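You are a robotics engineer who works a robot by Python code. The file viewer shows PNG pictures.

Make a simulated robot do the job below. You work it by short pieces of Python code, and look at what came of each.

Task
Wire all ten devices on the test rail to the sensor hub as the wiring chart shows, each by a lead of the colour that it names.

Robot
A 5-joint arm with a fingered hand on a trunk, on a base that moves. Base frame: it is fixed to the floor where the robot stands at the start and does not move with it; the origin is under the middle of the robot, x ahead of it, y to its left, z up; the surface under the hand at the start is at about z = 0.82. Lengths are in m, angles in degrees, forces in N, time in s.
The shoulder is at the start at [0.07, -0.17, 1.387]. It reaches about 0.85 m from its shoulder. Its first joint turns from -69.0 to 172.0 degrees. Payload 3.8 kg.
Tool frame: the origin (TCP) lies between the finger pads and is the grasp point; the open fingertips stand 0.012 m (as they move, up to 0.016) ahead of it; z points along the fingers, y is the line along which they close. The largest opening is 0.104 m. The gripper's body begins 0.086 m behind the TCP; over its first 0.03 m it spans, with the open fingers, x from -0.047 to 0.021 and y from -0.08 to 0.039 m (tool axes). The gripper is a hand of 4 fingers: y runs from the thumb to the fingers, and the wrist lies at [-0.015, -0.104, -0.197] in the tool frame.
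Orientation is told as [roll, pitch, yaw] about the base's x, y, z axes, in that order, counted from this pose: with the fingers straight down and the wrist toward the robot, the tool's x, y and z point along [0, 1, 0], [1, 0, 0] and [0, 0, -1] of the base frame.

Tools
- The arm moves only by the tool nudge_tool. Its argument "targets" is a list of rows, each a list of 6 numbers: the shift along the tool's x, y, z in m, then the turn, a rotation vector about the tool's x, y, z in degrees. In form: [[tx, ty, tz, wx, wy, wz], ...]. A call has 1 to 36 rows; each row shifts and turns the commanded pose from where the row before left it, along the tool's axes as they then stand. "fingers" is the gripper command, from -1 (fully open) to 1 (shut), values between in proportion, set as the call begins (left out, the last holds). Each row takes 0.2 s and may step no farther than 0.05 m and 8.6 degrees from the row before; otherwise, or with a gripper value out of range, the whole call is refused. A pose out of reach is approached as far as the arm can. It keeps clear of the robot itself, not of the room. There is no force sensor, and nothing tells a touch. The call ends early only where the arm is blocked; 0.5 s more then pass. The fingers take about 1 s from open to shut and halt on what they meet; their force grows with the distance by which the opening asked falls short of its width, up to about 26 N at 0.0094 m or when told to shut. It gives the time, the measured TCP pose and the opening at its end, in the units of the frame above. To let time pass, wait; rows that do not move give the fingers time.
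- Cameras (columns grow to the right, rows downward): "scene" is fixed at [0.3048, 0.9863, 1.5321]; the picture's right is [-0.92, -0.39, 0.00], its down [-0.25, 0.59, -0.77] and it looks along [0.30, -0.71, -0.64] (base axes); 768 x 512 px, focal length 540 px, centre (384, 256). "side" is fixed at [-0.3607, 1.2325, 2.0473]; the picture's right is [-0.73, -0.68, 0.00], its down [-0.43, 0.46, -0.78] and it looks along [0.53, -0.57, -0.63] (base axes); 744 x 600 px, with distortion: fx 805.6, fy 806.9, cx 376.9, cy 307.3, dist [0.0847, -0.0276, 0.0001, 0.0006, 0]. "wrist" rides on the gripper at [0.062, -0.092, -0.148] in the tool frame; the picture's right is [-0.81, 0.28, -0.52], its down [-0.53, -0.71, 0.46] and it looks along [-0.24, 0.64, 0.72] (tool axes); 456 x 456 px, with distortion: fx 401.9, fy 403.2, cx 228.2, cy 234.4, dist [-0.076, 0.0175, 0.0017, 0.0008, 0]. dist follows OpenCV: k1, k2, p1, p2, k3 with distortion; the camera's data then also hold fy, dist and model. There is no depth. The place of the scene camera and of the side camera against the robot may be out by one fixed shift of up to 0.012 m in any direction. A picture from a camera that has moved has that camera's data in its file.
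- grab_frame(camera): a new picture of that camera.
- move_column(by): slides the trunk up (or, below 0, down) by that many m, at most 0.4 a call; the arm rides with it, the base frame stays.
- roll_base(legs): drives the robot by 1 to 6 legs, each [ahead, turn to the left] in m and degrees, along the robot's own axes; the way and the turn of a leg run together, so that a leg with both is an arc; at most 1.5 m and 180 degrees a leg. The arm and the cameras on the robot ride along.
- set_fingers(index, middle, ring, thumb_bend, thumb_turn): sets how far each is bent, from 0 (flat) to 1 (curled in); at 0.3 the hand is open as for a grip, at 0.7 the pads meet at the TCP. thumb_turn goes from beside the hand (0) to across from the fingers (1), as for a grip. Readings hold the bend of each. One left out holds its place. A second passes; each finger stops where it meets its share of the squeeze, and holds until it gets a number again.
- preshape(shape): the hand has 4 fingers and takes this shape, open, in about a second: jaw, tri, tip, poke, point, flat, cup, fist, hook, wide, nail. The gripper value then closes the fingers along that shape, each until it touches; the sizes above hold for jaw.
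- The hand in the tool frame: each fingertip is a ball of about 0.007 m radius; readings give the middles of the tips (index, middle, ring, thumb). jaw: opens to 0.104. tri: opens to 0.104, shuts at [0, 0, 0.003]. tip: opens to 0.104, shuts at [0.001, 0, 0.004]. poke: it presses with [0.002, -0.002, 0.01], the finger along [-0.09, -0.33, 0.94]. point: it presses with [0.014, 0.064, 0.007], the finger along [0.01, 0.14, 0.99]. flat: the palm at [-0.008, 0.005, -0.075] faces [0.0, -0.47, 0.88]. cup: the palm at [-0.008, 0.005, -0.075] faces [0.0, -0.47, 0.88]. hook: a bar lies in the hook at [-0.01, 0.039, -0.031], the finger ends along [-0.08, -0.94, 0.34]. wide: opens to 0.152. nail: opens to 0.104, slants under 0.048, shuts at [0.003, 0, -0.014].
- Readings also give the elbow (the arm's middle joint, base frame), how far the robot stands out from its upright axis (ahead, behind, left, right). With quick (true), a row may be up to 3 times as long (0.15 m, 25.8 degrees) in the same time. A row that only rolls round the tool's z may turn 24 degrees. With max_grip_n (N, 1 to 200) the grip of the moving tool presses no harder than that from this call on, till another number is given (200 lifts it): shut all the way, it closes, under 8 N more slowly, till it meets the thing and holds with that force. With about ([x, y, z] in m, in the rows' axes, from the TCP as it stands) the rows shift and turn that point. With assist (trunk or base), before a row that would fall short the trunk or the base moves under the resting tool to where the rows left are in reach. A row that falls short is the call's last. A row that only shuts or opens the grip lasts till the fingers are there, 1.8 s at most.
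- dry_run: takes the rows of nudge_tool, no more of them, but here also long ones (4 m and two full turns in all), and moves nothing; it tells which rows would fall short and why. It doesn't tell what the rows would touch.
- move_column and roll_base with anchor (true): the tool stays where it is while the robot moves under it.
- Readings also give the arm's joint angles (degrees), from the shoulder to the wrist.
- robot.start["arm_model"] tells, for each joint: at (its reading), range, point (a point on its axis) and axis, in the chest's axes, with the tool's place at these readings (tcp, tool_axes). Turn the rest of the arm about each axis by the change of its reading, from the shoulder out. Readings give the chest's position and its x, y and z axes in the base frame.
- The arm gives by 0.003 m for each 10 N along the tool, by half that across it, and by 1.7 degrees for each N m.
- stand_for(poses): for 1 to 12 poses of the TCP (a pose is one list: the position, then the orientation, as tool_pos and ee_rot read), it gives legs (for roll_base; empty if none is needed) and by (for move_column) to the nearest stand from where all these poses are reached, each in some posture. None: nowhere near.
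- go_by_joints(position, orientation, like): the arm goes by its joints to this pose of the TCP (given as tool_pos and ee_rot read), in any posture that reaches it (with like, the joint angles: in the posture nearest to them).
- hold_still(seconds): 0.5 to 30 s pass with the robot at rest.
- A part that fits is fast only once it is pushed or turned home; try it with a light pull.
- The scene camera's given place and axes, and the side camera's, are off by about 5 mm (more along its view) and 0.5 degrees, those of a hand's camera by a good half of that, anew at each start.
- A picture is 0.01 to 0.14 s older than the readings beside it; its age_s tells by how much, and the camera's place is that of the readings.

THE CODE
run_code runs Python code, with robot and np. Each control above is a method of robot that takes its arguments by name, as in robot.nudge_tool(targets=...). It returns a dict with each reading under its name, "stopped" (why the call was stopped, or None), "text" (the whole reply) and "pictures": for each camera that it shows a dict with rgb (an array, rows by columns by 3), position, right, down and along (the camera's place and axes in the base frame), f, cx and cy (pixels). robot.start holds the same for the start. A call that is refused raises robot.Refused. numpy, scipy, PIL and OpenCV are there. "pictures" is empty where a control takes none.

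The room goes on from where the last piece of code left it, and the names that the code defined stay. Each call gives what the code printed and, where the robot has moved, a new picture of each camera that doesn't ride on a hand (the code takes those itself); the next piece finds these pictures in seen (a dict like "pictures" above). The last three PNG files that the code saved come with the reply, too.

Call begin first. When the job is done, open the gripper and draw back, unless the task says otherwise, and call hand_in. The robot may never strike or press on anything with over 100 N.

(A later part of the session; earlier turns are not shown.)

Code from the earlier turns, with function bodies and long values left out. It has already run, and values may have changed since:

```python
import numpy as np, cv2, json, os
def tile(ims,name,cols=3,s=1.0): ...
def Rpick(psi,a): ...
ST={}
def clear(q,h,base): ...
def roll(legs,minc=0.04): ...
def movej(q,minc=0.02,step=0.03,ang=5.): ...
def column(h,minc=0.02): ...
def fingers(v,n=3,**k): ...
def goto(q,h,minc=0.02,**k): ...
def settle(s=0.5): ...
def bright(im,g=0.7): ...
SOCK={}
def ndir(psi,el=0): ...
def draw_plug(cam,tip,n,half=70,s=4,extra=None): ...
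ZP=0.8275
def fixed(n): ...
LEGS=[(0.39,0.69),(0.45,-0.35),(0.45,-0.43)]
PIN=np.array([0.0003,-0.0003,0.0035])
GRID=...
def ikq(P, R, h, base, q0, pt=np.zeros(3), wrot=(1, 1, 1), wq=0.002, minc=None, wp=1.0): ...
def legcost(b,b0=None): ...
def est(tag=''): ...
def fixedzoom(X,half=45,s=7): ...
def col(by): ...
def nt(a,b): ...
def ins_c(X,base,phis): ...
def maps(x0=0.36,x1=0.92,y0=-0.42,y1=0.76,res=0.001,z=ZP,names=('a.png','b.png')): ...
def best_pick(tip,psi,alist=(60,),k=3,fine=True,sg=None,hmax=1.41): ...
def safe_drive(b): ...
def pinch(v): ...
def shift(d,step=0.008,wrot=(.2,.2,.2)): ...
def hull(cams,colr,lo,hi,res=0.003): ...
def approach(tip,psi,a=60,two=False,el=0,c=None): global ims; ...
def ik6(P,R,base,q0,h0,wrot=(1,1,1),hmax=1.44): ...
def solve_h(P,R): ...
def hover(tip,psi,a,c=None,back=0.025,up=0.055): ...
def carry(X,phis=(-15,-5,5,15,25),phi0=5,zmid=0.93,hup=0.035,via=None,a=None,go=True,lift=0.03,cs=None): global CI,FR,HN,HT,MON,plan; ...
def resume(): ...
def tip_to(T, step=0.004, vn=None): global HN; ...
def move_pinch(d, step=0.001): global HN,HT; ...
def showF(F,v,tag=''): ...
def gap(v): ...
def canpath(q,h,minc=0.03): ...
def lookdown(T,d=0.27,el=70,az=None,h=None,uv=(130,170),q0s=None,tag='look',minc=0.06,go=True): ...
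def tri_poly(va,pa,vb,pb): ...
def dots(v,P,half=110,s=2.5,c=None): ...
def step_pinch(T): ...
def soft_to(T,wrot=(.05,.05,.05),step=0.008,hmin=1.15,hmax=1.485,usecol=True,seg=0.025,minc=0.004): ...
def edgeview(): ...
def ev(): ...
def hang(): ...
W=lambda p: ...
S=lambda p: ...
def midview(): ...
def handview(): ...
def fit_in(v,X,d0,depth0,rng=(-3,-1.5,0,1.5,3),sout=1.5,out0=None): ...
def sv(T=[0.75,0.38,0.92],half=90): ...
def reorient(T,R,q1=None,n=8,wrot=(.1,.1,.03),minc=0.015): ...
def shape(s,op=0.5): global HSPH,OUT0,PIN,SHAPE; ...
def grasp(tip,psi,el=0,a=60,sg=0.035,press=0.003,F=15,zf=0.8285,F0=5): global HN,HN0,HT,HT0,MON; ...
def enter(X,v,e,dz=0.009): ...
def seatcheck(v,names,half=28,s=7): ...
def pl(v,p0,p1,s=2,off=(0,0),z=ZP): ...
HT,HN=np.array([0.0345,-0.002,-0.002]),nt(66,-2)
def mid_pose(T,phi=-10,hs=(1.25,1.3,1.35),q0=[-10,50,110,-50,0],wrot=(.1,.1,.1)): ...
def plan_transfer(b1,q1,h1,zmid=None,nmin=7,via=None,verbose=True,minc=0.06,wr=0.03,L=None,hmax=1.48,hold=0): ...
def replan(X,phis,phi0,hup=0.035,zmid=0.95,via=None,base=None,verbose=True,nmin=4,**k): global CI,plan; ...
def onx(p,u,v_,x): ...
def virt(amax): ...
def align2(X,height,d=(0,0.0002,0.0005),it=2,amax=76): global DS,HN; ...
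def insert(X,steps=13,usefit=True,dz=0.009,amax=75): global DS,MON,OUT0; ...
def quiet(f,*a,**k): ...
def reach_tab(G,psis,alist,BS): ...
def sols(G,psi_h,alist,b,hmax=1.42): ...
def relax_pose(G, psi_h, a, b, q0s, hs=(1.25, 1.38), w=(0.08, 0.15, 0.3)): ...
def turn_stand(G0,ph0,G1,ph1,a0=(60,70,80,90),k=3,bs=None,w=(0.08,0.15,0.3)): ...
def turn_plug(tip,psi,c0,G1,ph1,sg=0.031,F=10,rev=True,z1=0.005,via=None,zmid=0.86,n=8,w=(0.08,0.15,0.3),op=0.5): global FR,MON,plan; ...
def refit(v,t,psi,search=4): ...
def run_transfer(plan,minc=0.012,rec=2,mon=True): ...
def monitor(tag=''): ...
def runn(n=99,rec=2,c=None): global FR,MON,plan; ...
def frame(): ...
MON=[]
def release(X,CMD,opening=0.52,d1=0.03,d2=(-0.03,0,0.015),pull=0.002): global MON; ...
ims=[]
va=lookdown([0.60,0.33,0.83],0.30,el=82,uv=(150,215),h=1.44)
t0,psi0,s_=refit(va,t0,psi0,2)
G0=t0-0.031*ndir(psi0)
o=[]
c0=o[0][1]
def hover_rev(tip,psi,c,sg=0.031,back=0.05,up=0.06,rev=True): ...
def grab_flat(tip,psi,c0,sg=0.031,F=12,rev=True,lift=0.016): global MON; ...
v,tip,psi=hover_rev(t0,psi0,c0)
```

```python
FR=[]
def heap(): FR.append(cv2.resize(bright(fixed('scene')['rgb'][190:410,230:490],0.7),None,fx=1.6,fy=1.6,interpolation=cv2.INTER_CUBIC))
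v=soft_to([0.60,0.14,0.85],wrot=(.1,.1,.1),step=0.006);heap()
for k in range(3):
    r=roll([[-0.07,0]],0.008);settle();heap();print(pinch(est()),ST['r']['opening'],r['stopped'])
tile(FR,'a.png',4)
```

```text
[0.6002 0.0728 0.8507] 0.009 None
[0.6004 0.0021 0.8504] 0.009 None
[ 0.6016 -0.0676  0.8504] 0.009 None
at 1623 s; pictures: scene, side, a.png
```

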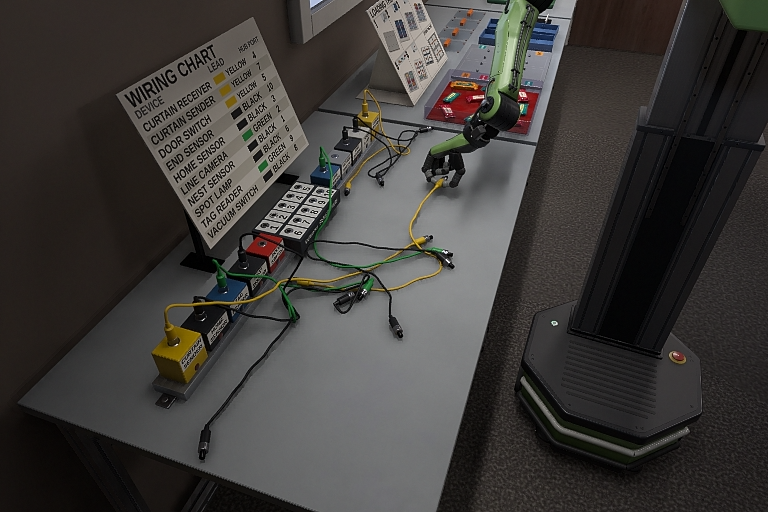

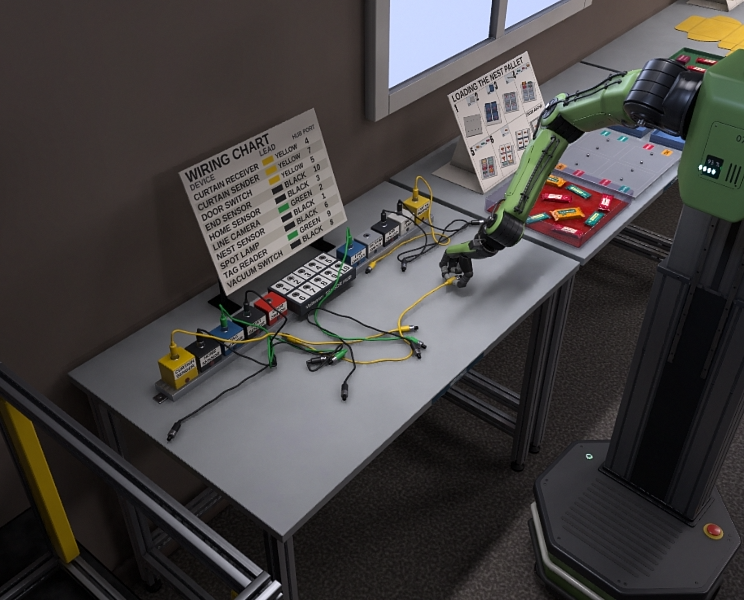

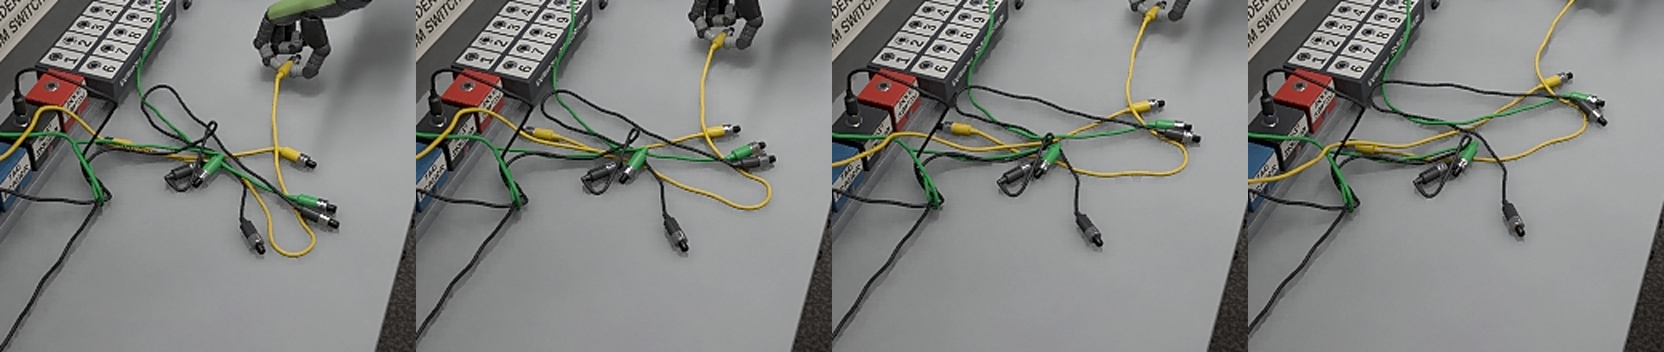

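```python
FR=[]
def heap(): FR.append(cv2.resize(bright(fixed('scene')['rgb'][150:370,240:500],0.7),None,fx=1.6,fy=1.6,interpolation=cv2.INTER_CUBIC))
r=roll([[0.03,0]],0.008);col(0.07);settle();heap()
v=soft_to([0.55,-0.05,0.92],wrot=(.1,.1,.1),step=0.006);heap()
for k in range(2):
    r=roll([[-0.04,0]],0.008);settle();heap();print(pinch(est()),ST['r']['opening'],r['stopped'])
tile(FR,'a.png',4)
```

```text
[ 0.5507 -0.0871  0.9204] 0.0094 None
[ 0.5513 -0.126   0.9199] 0.0094 None
at 1634 s; pictures: scene, side, a.png
```

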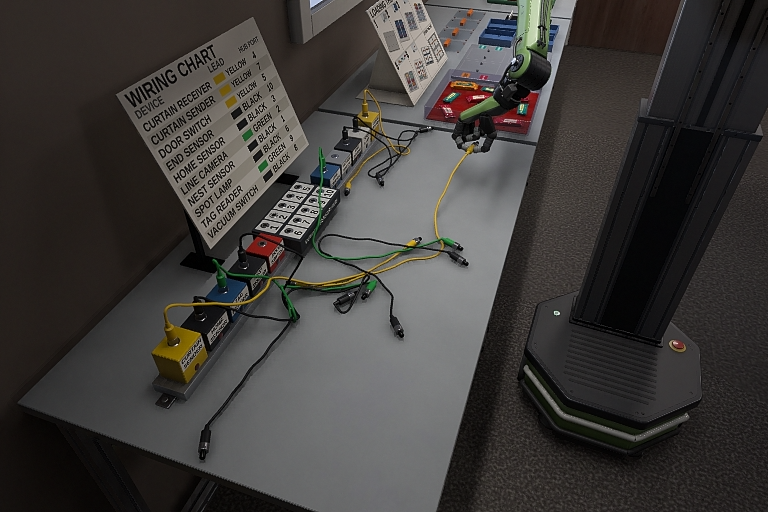

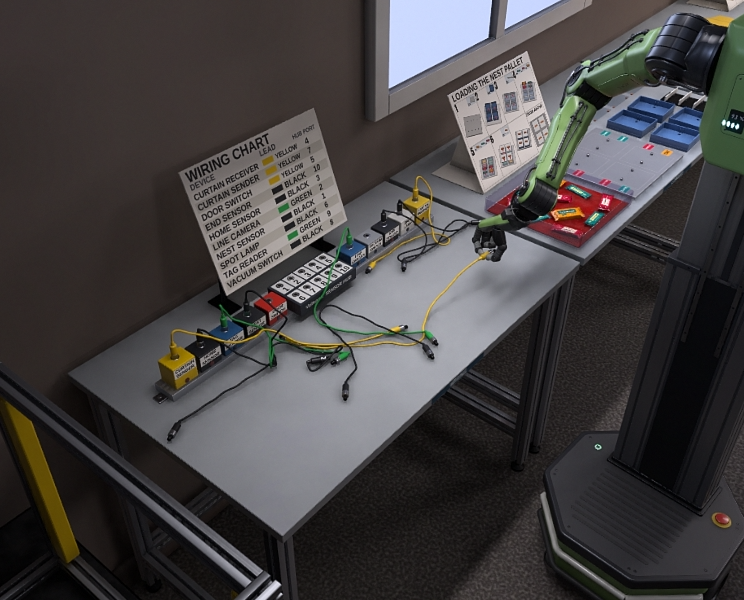

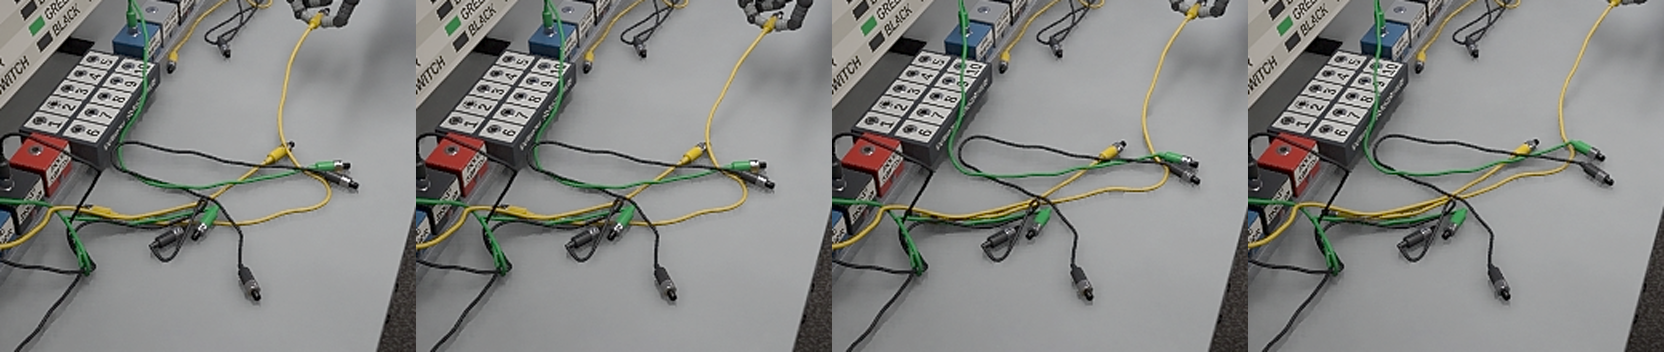

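```python
FR=[]
for k in range(4):
    r=roll([[-0.045,0]],0.008);settle();heap();print(pinch(est()),ST['r']['opening'],r['stopped'],clear(ST['q'],ST['h'],ST['base']))
tile(FR,'a.png',4)
```

```text
[ 0.552  -0.1695  0.9204] 0.0094 None 0.09192529363898683
[ 0.5519 -0.2145  0.9205] 0.0094 None 0.09165107630673519
[ 0.5526 -0.2593  0.9201] 0.0094 None 0.0904510763067351
[ 0.552  -0.304   0.9199] 0.0094 None 0.06889968866888967
at 1643 s; pictures: scene, side, a.png
```

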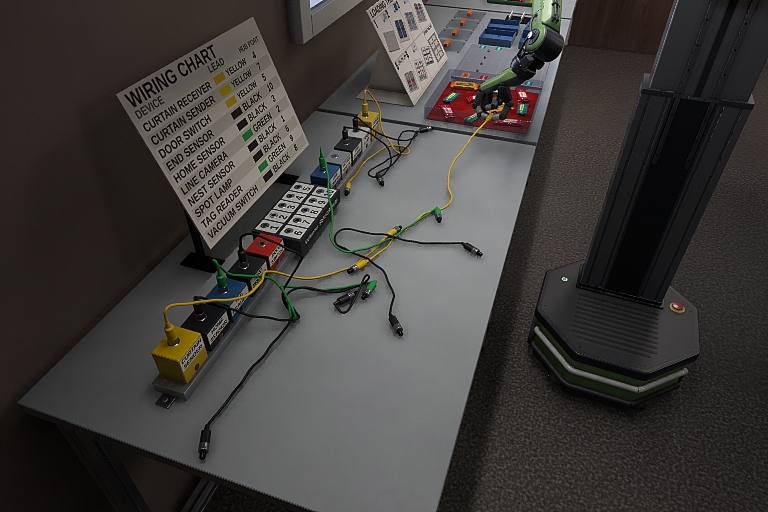

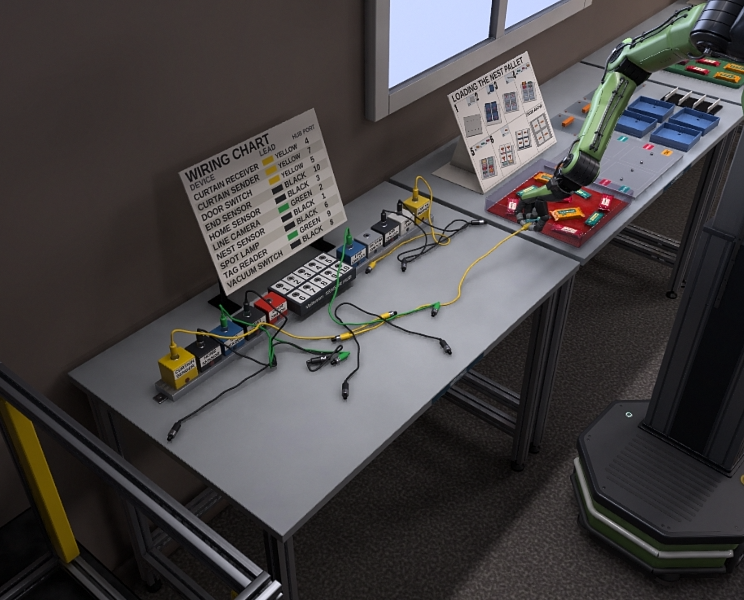

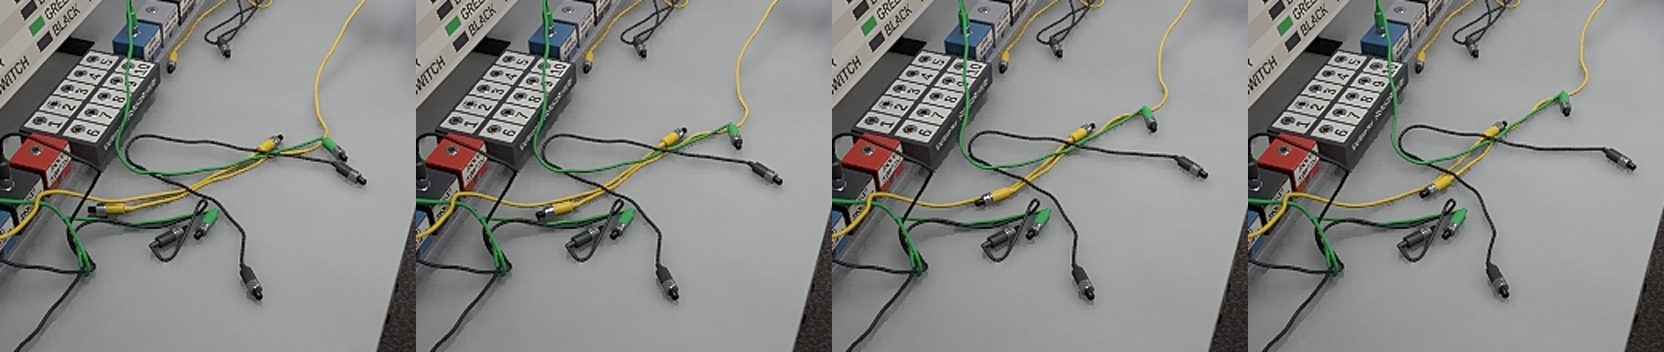

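```python
FR=[]
def heap(): FR.append(cv2.resize(bright(fixed('scene')['rgb'][130:350,270:530],0.7),None,fx=1.6,fy=1.6,interpolation=cv2.INTER_CUBIC))
print(ST['h'],ST['base']);v=soft_to([0.52,-0.31,0.96],wrot=(.1,.1,.1),step=0.006);heap()
for k in range(3):
    r=roll([[-0.05,0]],0.02);settle();heap();print(pinch(est()),ST['r']['opening'],r['stopped'],clear(ST['q'],ST['h'],ST['base']))
tile(FR,'a.png',4)
```

```text
1.4724 [ 0.0809 -0.4838 90.5845]
[ 0.5202 -0.3598  0.9586] 0.0087 None 0.07265356433503695
[ 0.5204 -0.4093  0.959 ] 0.0087 None 0.05954634794439339
[ 0.5219 -0.46    0.9596] 0.0097 None 0.059141673082098174
at 1654 s; pictures: scene, side, a.png
```

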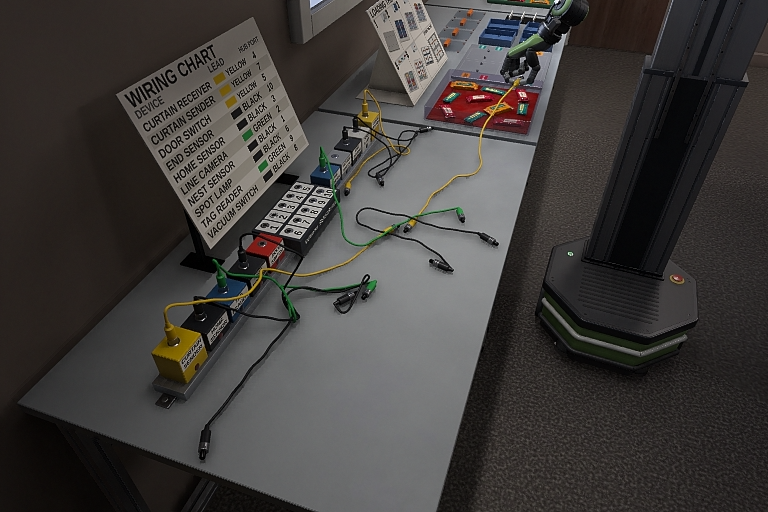

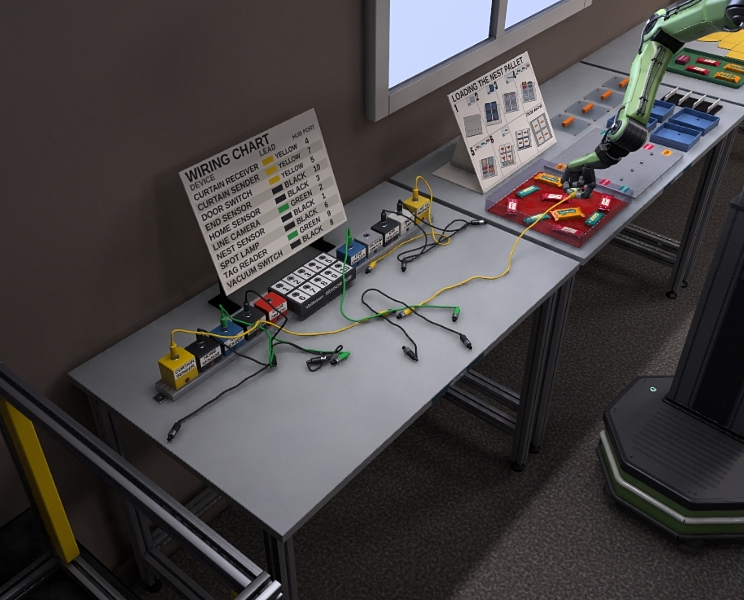

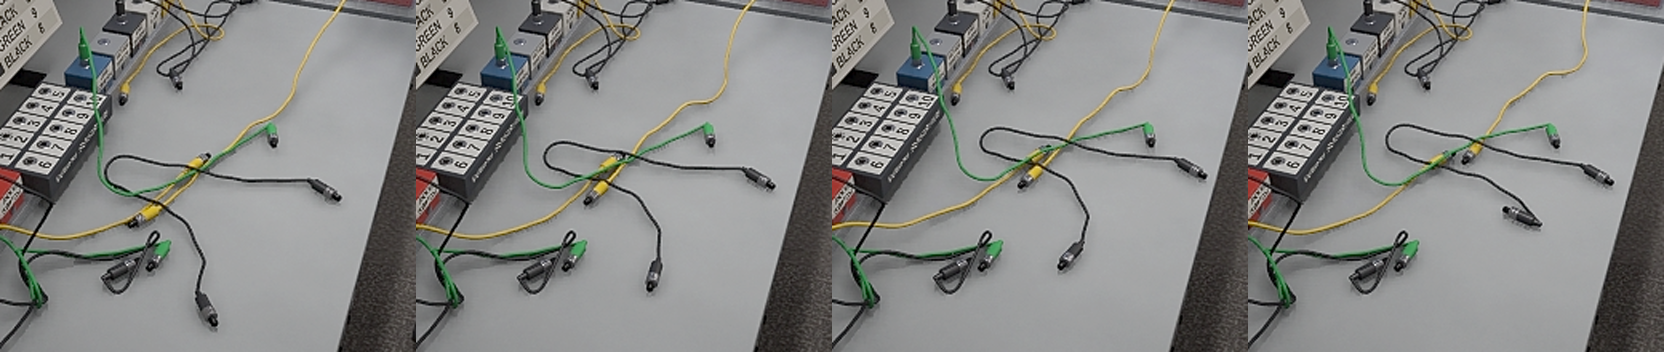

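```python
FR=[]
for k in range(3):
    p=pinch(est());v=soft_to(p+[-0.01,0,0.05],wrot=(.05,.05,.05),step=0.008);r=roll([[-0.025,0]],0.02);settle();heap();print(pinch(est()),ST['r']['opening'],r['stopped'],np.round(ST['q']))
tile(FR,'a.png',4)
```

```text
[ 0.5117 -0.4854  1.0093] 0.0094 None [-56.  54. 125. -79. 152.]
[ 0.5028 -0.5107  1.0589] 0.0087 None [-60.  62. 136. -90. 160.]
Traceback (most recent call last):
  File "code177", line 3, in <module>
    p=pinch(est());v=soft_to(p+[-0.01,0,0.05],wrot=(.05,.05,.05),step=0.008);r=roll([[-0.025,0]],0.02);settle();heap();print(pinch(est()),ST['r']['opening'],r['stopped'],np.round(ST['q']))
                     ~~~~~~~^^^^^^^^^^^^^^^^^^^^^^^^^^^^^^^^^^^^^^^^^^^^^^^^
  File "code93", line 11, in soft_to
    qn,ep,er=ikq(P+dd*j/k,R,ST['h'],ST['base'],q,pt=m,wrot=wrot,wq=0.03);assert np.linalg.norm(ep)<3,('reach',ep,qn);assert clear(qn,ST['h'],ST['base'])>minc,'clear';rows+=list(rows_q(q,qn,0.03,3));q=qn
                                                                                ^^^^^^^^^^^^^^^^^^^^
AssertionError: ('reach', array([ 1.5808,  0.6607, -2.4746]), array([ -48.7046,   51.3658,  142.    , -113.    ,  170.    ]))
at 1669 s; pictures: scene, side
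```

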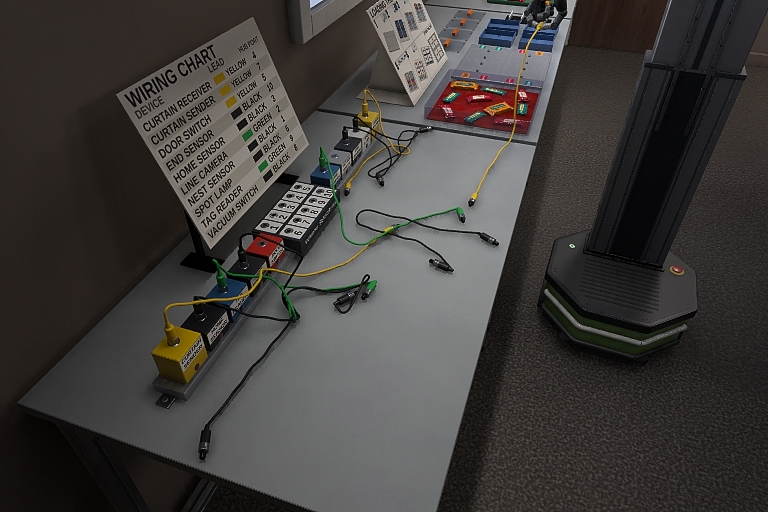

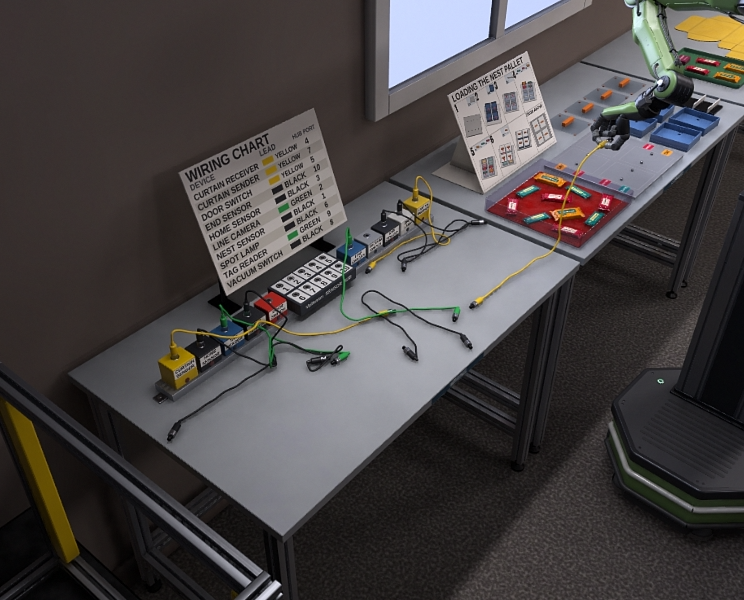

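```python
print(ST['q'],ST['h'],ST['base'],pinch(est()))
b=ST['base'].copy();G1=np.array([0.60,-0.20,ZP]);o=[]
for s in (0.2,0.3,0.4):
    for t in (0,-10,-20):
        b1=b+[s*np.cos(np.radians(b[2])),s*np.sin(np.radians(b[2])),t]
        for ph1 in (0,20):
            en=relax_pose(G1,ph1,70,b1,[[10,25,80,-100,150]],hs=(1.3,));print(s,t,ph1,round(en['cost'],1),np.round(en['q']),round(en['h'],2),np.round(en['er']))
```

```text
[-61.7  65.9 142.1 -98.6 164.3] 1.4857 [ 0.0835 -0.685  90.636 ] [ 0.4951 -0.5108  1.0928]
0.2 0 0 0.3 [ 18.  29.  39. -98. 166.] 1.41 [-6.  2.  1.]
0.2 0 20 0.0 [ -1.  31.  70. -98. 159.] 1.39 [-0. -0.  0.]
0.2 -10 0 0.1 [  13.   26.   68. -109.  166.] 1.35 [ 5.  1. -0.]
0.2 -10 20 0.2 [   3.   30.   88. -109.  152.] 1.32 [ 7.  1. -0.]
0.2 -20 0 1.2 [  15.   21.   79. -109.  160.] 1.32 [17.  5. -0.]
0.2 -20 20 1.2 [   9.   24.   94. -109.  144.] 1.29 [18.  3.  0.]
0.3 0 0 1.0 [   7.   29.   43. -100.  166.] 1.43 [-16.   1.   1.]
0.3 0 20 0.1 [-14.  31.  72. -92. 165.] 1.43 [-4. -1.  0.]
0.3 -10 0 0.1 [   2.   27.   67. -106.  166.] 1.4 [-3.  1.  0.]
0.3 -10 20 0.0 [ -11.   33.   92. -105.  157.] 1.35 [ 1.  0. -0.]
0.3 -20 0 0.3 [   3.   25.   85. -109.  162.] 1.35 [ 9.  2. -0.]
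0.3 -20 20 0.4 [  -5.   30.  102. -109.  148.] 1.31 [10.  1.  0.]
0.4 0 0 2.4 [  -5.   30.   47. -103.  166.] 1.43 [-26.   1.   1.]
0.4 0 20 0.7 [-25.  32.  75. -94. 166.] 1.43 [-13.   1.   1.]
0.4 -10 0 0.5 [  -7.   28.   64. -102.  166.] 1.43 [-12.   2.   1.]
0.4 -10 20 0.1 [-23.  32.  84. -88. 163.] 1.42 [-0.  0. -0.]
0.4 -20 0 0.0 [  -9.   29.   87. -107.  164.] 1.38 [ 0.  0. -0.]
0.4 -20 20 0.1 [ -20.   36.  106. -107.  154.] 1.32 [ 1.  0. -0.]
at 1669 s; pictures: none, as the robot has not moved
```

```python
b1=b+[0.3*np.cos(np.radians(b[2])),0.3*np.sin(np.radians(b[2])),-10];en=relax_pose(G1,0,70,b1,[[10,25,80,-100,150]],hs=(1.3,))
plan=plan_transfer(b1,en['q'],en['h']+0.04,zmid=0.87,via=[0.60,-0.28,1.08],L=[[0.3,0],[0,-10]],nmin=9,minc=0.04)
assert min(p_['c'] for p_ in plan)>0.02
FR=[];run_transfer(plan,rec=2,mon=False);settle();v=est();tile(FR[-4:],'a.png',4);tile([dots(v,pinch(v))]+[cv2.resize(x,(550,550)) for x in fixedzoom(pinch(v),45)],'b.png',3,0.8)
```

```text
[0.06 0.  ] [ -60.   64.  140. -104.  165.] h1.48 P [ 0.52 -0.46  1.07] swing [ 0.5  -0.45  1.08] n [ 0.3  0.9 -0.1] y [ 0.9 -0.3  0.1] c 0.195 0.195
[0.06 0.  ] [ -58.   60.  136. -107.  165.] h1.48 P [ 0.54 -0.41  1.07] swing [ 0.52 -0.4   1.07] n [ 0.4  0.9 -0.1] y [ 0.9 -0.4  0.2] c 0.190 0.181
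[0.06 0.  ] [ -55.   56.  131. -109.  166.] h1.48 P [ 0.56 -0.37  1.05] swing [ 0.54 -0.35  1.07] n [ 0.5  0.8 -0.1] y [ 0.8 -0.5  0.2] c 0.181 0.175
[0.06 0.  ] [ -51.   51.  125. -110.  166.] h1.48 P [ 0.57 -0.33  1.03] swing [ 0.55 -0.31  1.05] n [ 0.6  0.8 -0. ] y [ 0.7 -0.6  0.3] c 0.175 0.170
[0.06 0.  ] [ -47.   46.  116. -111.  166.] h1.48 P [ 0.58 -0.3   1.01] swing [ 0.57 -0.27  1.03] n [ 0.7  0.7 -0. ] y [ 0.6 -0.7  0.3] c 0.170 0.160
[  0. -10.] [ -29.   39.  109. -108.  166.] h1.48 P [ 0.59 -0.27  0.98] swing [ 0.59 -0.38  1.01] n [0.9 0.4 0.1] y [ 0.4 -0.9  0.1] c 0.128 0.127
[0 0] [ -18.   34.   96. -108.  166.] h1.48 P [ 0.6  -0.24  0.94] swing [ 0.59 -0.27  0.98] n [1.  0.3 0.1] y [ 0.3 -1.   0. ] c 0.143 0.131
[0 0] [  -8.   30.   82. -107.  166.] h1.47 P [ 0.6  -0.22  0.9 ] swing [ 0.6  -0.24  0.94] n [1.  0.1 0. ] y [ 0.1 -1.   0. ] c 0.129 0.099
[0 0] [   2.   27.   67. -106.  166.] h1.44 P [ 0.6  -0.2   0.85] swing [ 0.6  -0.22  0.9 ] n [ 1.  0. -0.] y [ 0.  -1.   0.1] c 0.087 0.064
at 1693 s; pictures: scene, side, a.png, b.png
```

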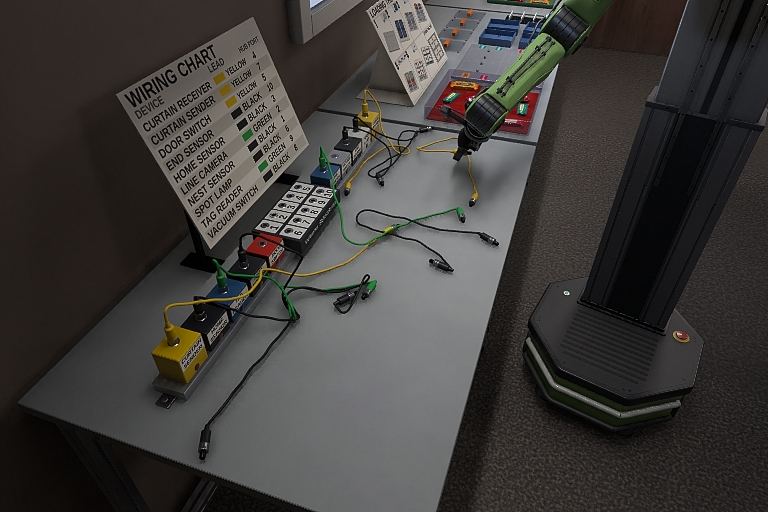

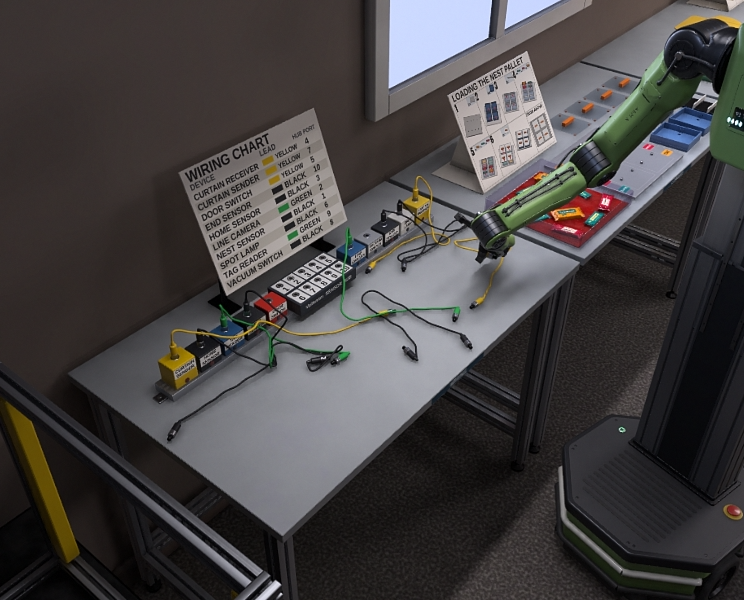

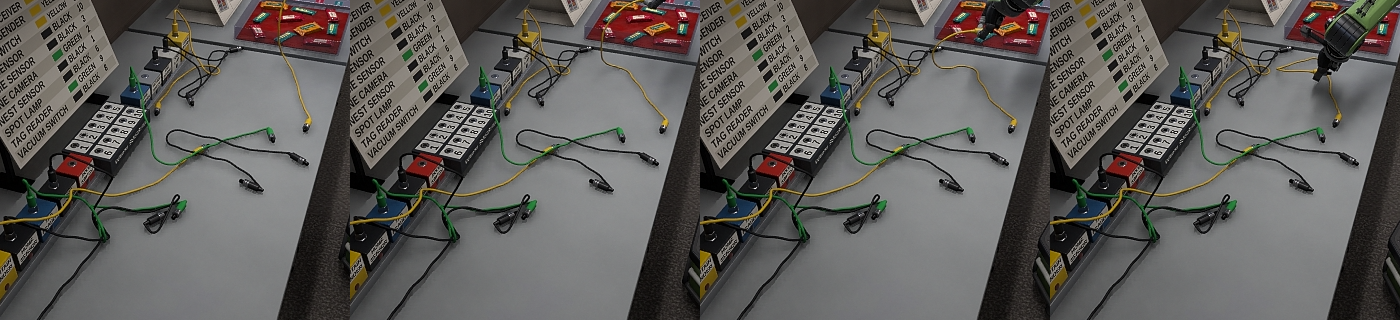

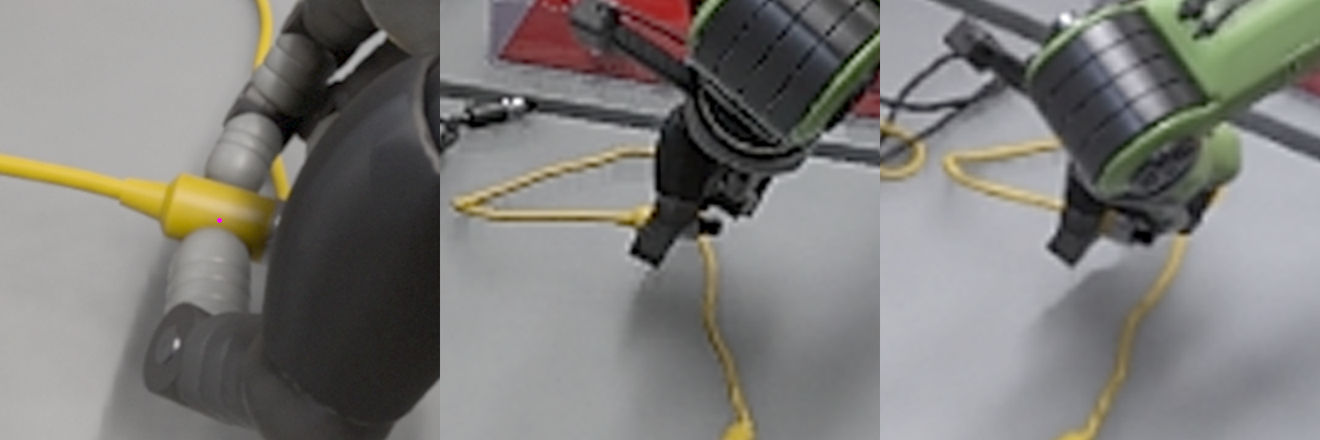

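```python
def setdown(z1=0.005,op=0.5):
    col(-(clear(ST['q'],ST['h'],ST['base'])-z1+0.002));settle();fingers(op,5);settle();col(0.02);col(min(0.07,1.485-ST['h']));settle()
setdown();maps(0.38,0.92,-0.42,0.55,0.0008,names=('a.png','b.png'))
keep=HT,HN
for port in (1,3,5,8):
    for a in (62,70):
        HN=nt(a,-2);HT=np.array([0.003,-0.002,-0.014])+0.034*HN;row=[]
        for ph in (-30,-20,-10,10,20,30):
            cs=[c for b_ in GRID[::3] if -0.5<b_[1]<0.3 for c in ins_c(SOCK[port],b_,(ph,))];cs.sort(key=lambda c:-c['score'])
            row.append('%d: n%3d %.2f cl%.3f'%(ph,len(cs),cs[0]['score'],cs[0]['cl']) if cs else '%d: -'%ph)
        print(port,a,' | '.join(row))
HT,HN=keep
```

```text
1 62 -30: n 39 1.00 cl0.108 | -20: n 33 1.00 cl0.082 | -10: n 36 1.00 cl0.108 | 10: n 16 0.96 cl0.088 | 20: n 16 0.65 cl0.078 | 30: n 11 0.73 cl0.070
1 70 -30: n 21 0.65 cl0.056 | -20: n 20 1.00 cl0.073 | -10: n 13 1.00 cl0.083 | 10: n 11 1.00 cl0.077 | 20: n 15 0.91 cl0.063 | 30: n 14 0.62 cl0.051
3 62 -30: n 43 1.00 cl0.088 | -20: n 32 1.00 cl0.114 | -10: n 24 1.00 cl0.098 | 10: n 19 0.70 cl0.088 | 20: n 20 0.72 cl0.078 | 30: n 17 0.75 cl0.070
3 70 -30: n 22 0.85 cl0.095 | -20: n 16 1.00 cl0.062 | -10: n 18 1.00 cl0.100 | 10: n 14 1.00 cl0.077 | 20: n 15 0.81 cl0.063 | 30: n 15 0.66 cl0.051
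5 62 -30: n 39 1.00 cl0.108 | -20: n 32 1.00 cl0.066 | -10: n 29 1.00 cl0.065 | 10: n 22 0.77 cl0.088 | 20: n 20 0.69 cl0.078 | 30: n 13 0.78 cl0.070
5 70 -30: n 21 1.00 cl0.066 | -20: n 22 1.00 cl0.073 | -10: n 17 1.00 cl0.101 | 10: n 15 0.68 cl0.077 | 20: n 17 0.82 cl0.063 | 30: n 14 0.61 cl0.051
8 62 -30: n 55 1.00 cl0.106 | -20: n 44 1.00 cl0.110 | -10: n 40 1.00 cl0.097 | 10: n 23 0.58 cl0.122 | 20: n 31 0.95 cl0.106 | 30: n 29 0.81 cl0.090
8 70 -30: n 28 0.92 cl0.090 | -20: n 25 1.00 cl0.104 | -10: n 19 0.98 cl0.074 | 10: n 22 1.00 cl0.114 | 20: n 25 1.00 cl0.099 | 30: n 26 0.93 cl0.079
at 1700 s; pictures: scene, side, a.png, b.png
```

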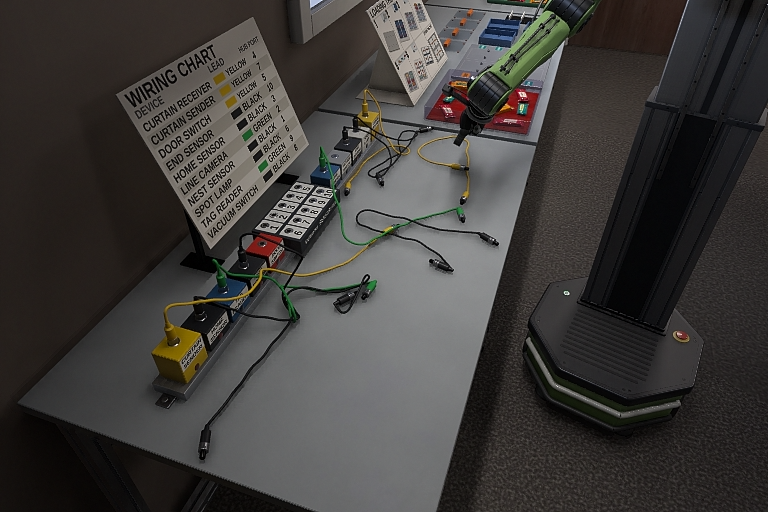

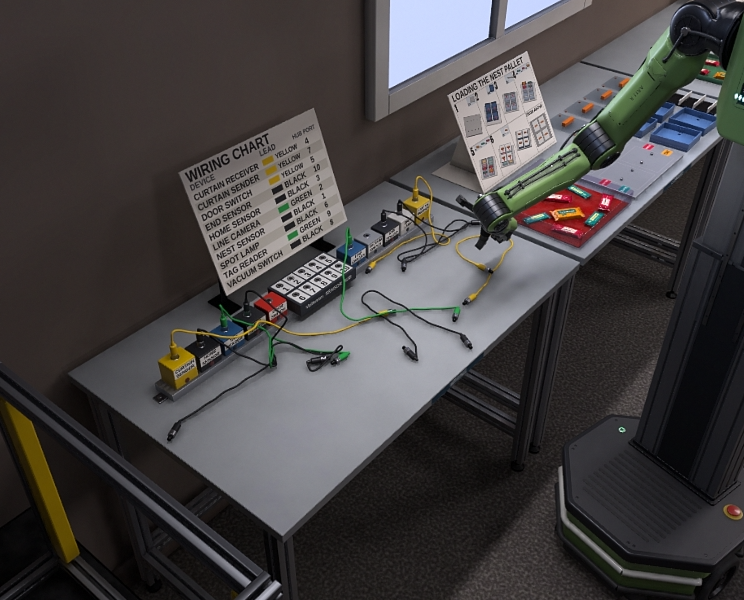

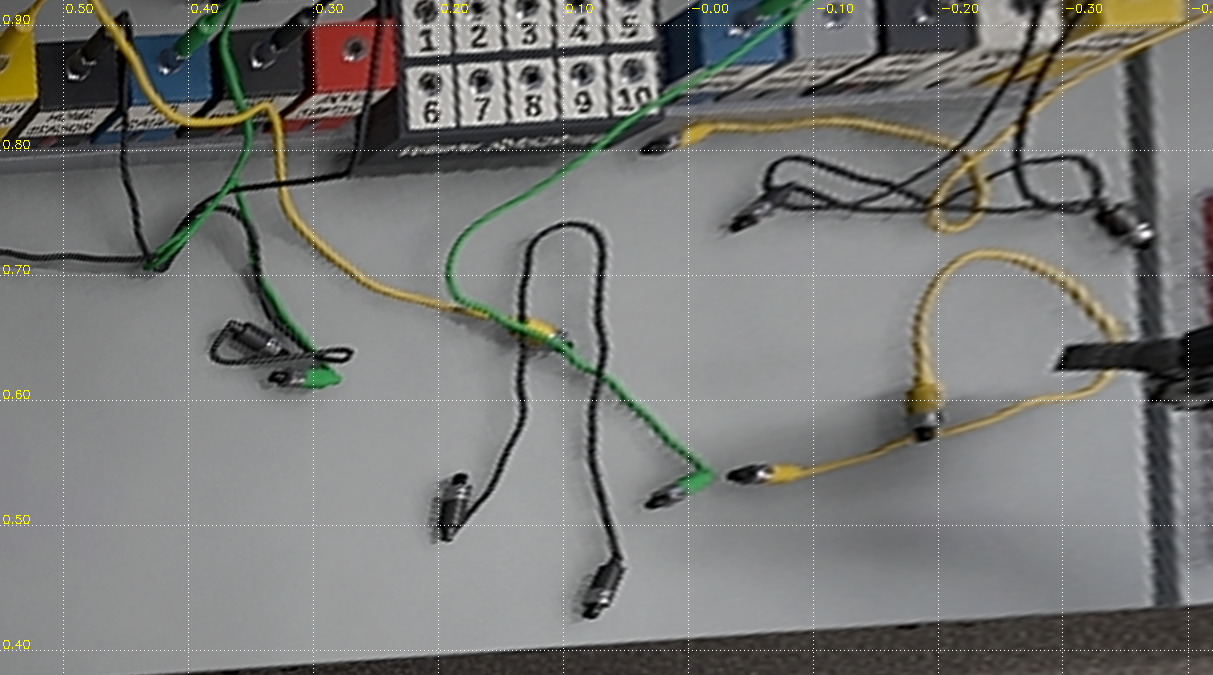

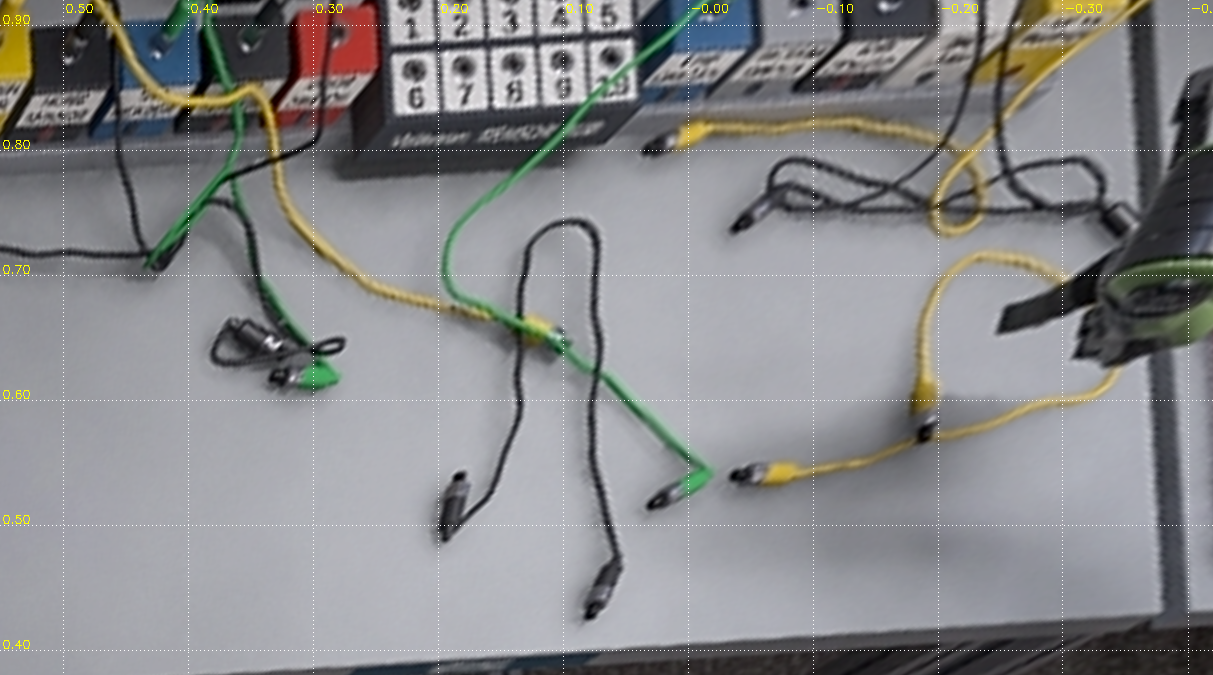

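```python
cs=best_pick([0.428,0.08,ZP],157,(60,),k=4)
tip,psi,el=approach([0.428,0.08,ZP],157,60,c=cs[0])
```

```text
{'tot': np.float64(0.92), 'score': np.float64(1.0), 'base': array([  0.081,  -0.387, 100.729]), 'h': np.float64(1.266), 'q': array([-43.717,  72.748,  97.238,  -7.364, 116.686]), 'sl': np.float64(-6.971), 'a': np.int64(60)}
{'tot': np.float64(0.916), 'score': np.float64(1.0), 'base': array([  0.08,  -0.4 , 100.  ]), 'h': np.float64(1.245), 'q': array([-43.804,  77.552,  98.663,  -8.254, 120.986]), 'sl': np.float64(-10.092), 'a': np.int64(60)}
{'tot': np.float64(0.898), 'score': np.float64(0.983), 'base': array([ 0.08, -0.3 , 90.  ]), 'h': np.float64(1.251), 'q': array([-46.333,  74.572, 108.441, -10.551, 110.91 ]), 'sl': np.float64(-8.026), 'a': np.int64(60)}
{'tot': np.float64(0.885), 'score': np.float64(0.929), 'base': array([ 0.08, -0.4 , 90.  ]), 'h': np.float64(1.149), 'q': array([-42.867, 100.666, 109.536, -11.8  , 137.229]), 'sl': np.float64(12.513), 'a': np.int64(60)}
plug [0.426  0.0777 0.8275] 155.23123695919622 0.2820944686604997
at 1712 s; pictures: scene, side, a.png
```

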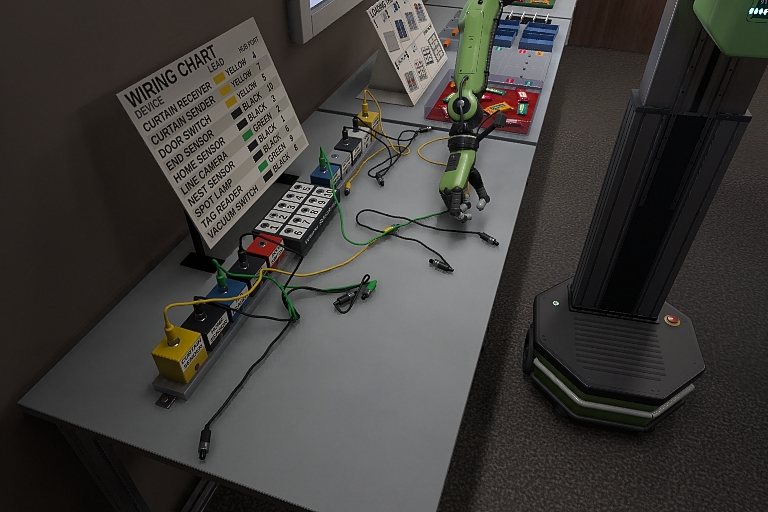

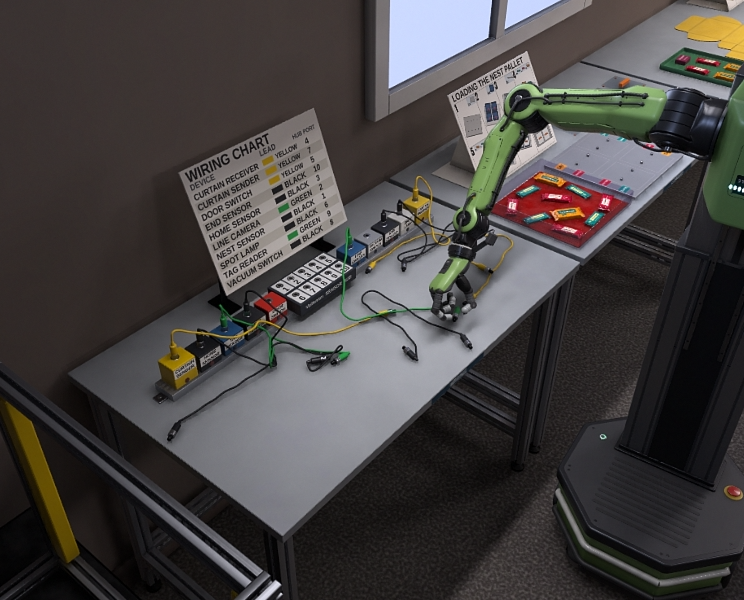

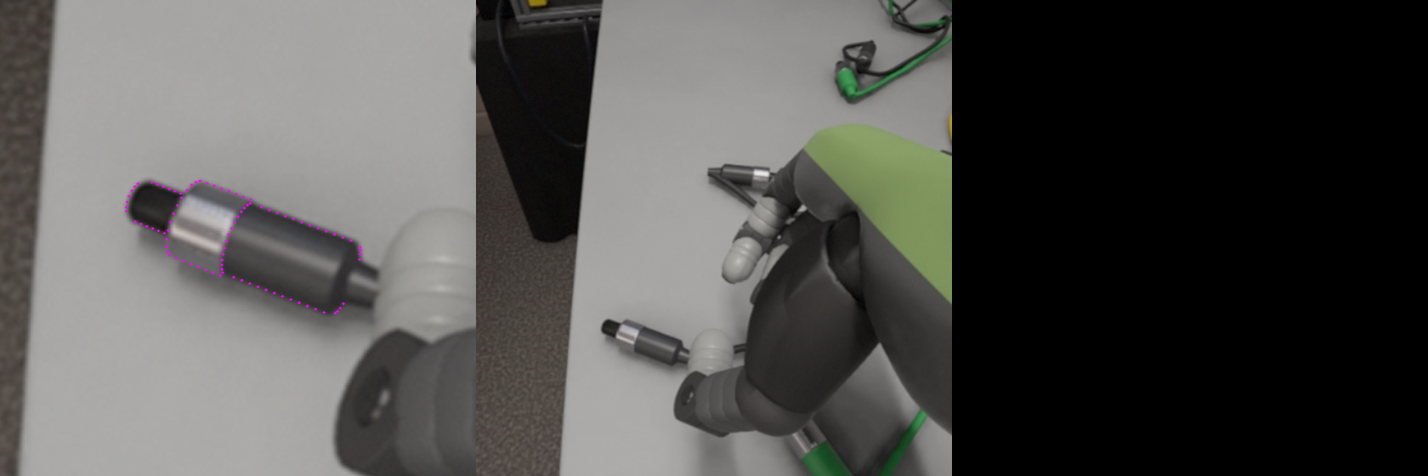

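```python
v=grasp(tip,psi,el)
X=SOCK['vacuum'];col(0.04)
replan(X,(-15,-10,-5,0,5),-5,zmid=0.94,nmin=9,via=[0.55,-0.12,0.95])
```

```text
pre err [ 0.9072 -0.1332 -1.6626] [ 0.0505 -0.0742 -0.0559]
down [-0.6067 -0.422   0.7633] [[0.0022, 0.021, -0.0136], [-0.0075, -0.0038, -0.0478], [-0.0255, -0.0075, -0.0551], [0.0013, -0.0214, -0.0156]]
pressed z [np.float64(0.8272), np.float64(0.8286)]
shut open 0.0096 tip [35.  -1.7 -1.2] ab [66.3 -1.5] grip s 34.3 out -1.1 side 0.5 s 0.290
lift open 0.009 tip [34.8 -2.8 -1.2] ab [65.4 -2.7] grip s 32.9 out -1.8 side 0.6 s 0.290
firm open 0.0084 tip [34.4 -2.9 -0.7] ab [64.9 -2.4] grip s 33.8 out -1.9 side 0.3 s 0.300
{'score': np.float64(0.963), 'base': array([ 0.079, -0.385, 60.574]), 'h': np.float64(1.214), 'q': array([ 32.736,  29.026,  65.925, -32.307, -46.836]), 'k': np.float64(0.518), 'kr': np.float64(0.086), 'cl': np.float64(0.06), 'phi': np.int64(-5), 'tot': np.float64(0.797)}
[  0. -10.] [-35.  60. 102. -11.  97.] h1.35 P [0.48 0.03 0.9 ] swing [ 0.53 -0.01  0.87] n [-0.9  0.4  0.1] y [0.5 0.9 0.2] c 0.055 0.079
[  0. -10.] [-27.  49. 104. -12.  79.] h1.36 P [ 0.51 -0.    0.93] swing [ 0.54 -0.05  0.9 ] n [-0.9  0.5  0.1] y [0.5 0.8 0.4] c 0.084 0.093
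[  0. -10.] [-19.  38. 105. -14.  61.] h1.35 P [ 0.54 -0.03  0.94] swing [ 0.57 -0.08  0.93] n [-0.8  0.6 -0. ] y [0.6 0.7 0.5] c 0.099 0.099
[  0. -10.] [-10.  26. 105. -16.  43.] h1.33 P [ 0.59 -0.05  0.94] swing [ 0.6  -0.11  0.94] n [-0.7  0.7 -0.1] y [0.6 0.5 0.6] c 0.105 0.090
[0 0] [ -5.  27.  99. -20.  25.] h1.35 P [ 0.63 -0.05  0.94] swing [ 0.59 -0.05  0.94] n [-0.6  0.7 -0.4] y [0.4 0.7 0.6] c 0.068 0.086
[0 0] [  0.  27.  93. -23.   7.] h1.36 P [ 0.68 -0.06  0.94] swing [ 0.63 -0.05  0.94] n [-0.5  0.5 -0.7] y [0.3 0.8 0.5] c 0.087 0.095
[0 0] [  8.  28.  85. -27. -11.] h1.35 P [ 0.74 -0.05  0.95] swing [ 0.68 -0.06  0.94] n [-0.3  0.4 -0.9] y [0.2 0.9 0.4] c 0.097 0.097
[0 0] [ 19.  28.  77. -30. -29.] h1.31 P [ 0.81 -0.04  0.95] swing [ 0.74 -0.05  0.95] n [-0.2  0.2 -1. ] y [0.1 1.  0.2] c 0.097 0.091
[0 0] [ 33.  29.  66. -32. -47.] h1.25 P [ 0.87 -0.03  0.95] swing [ 0.81 -0.04  0.95] n [ 0.  0. -1.] y [0.1 1.  0. ] c 0.063 0.063
min clear 0.055
at 1724 s; pictures: scene, side, b.png
```

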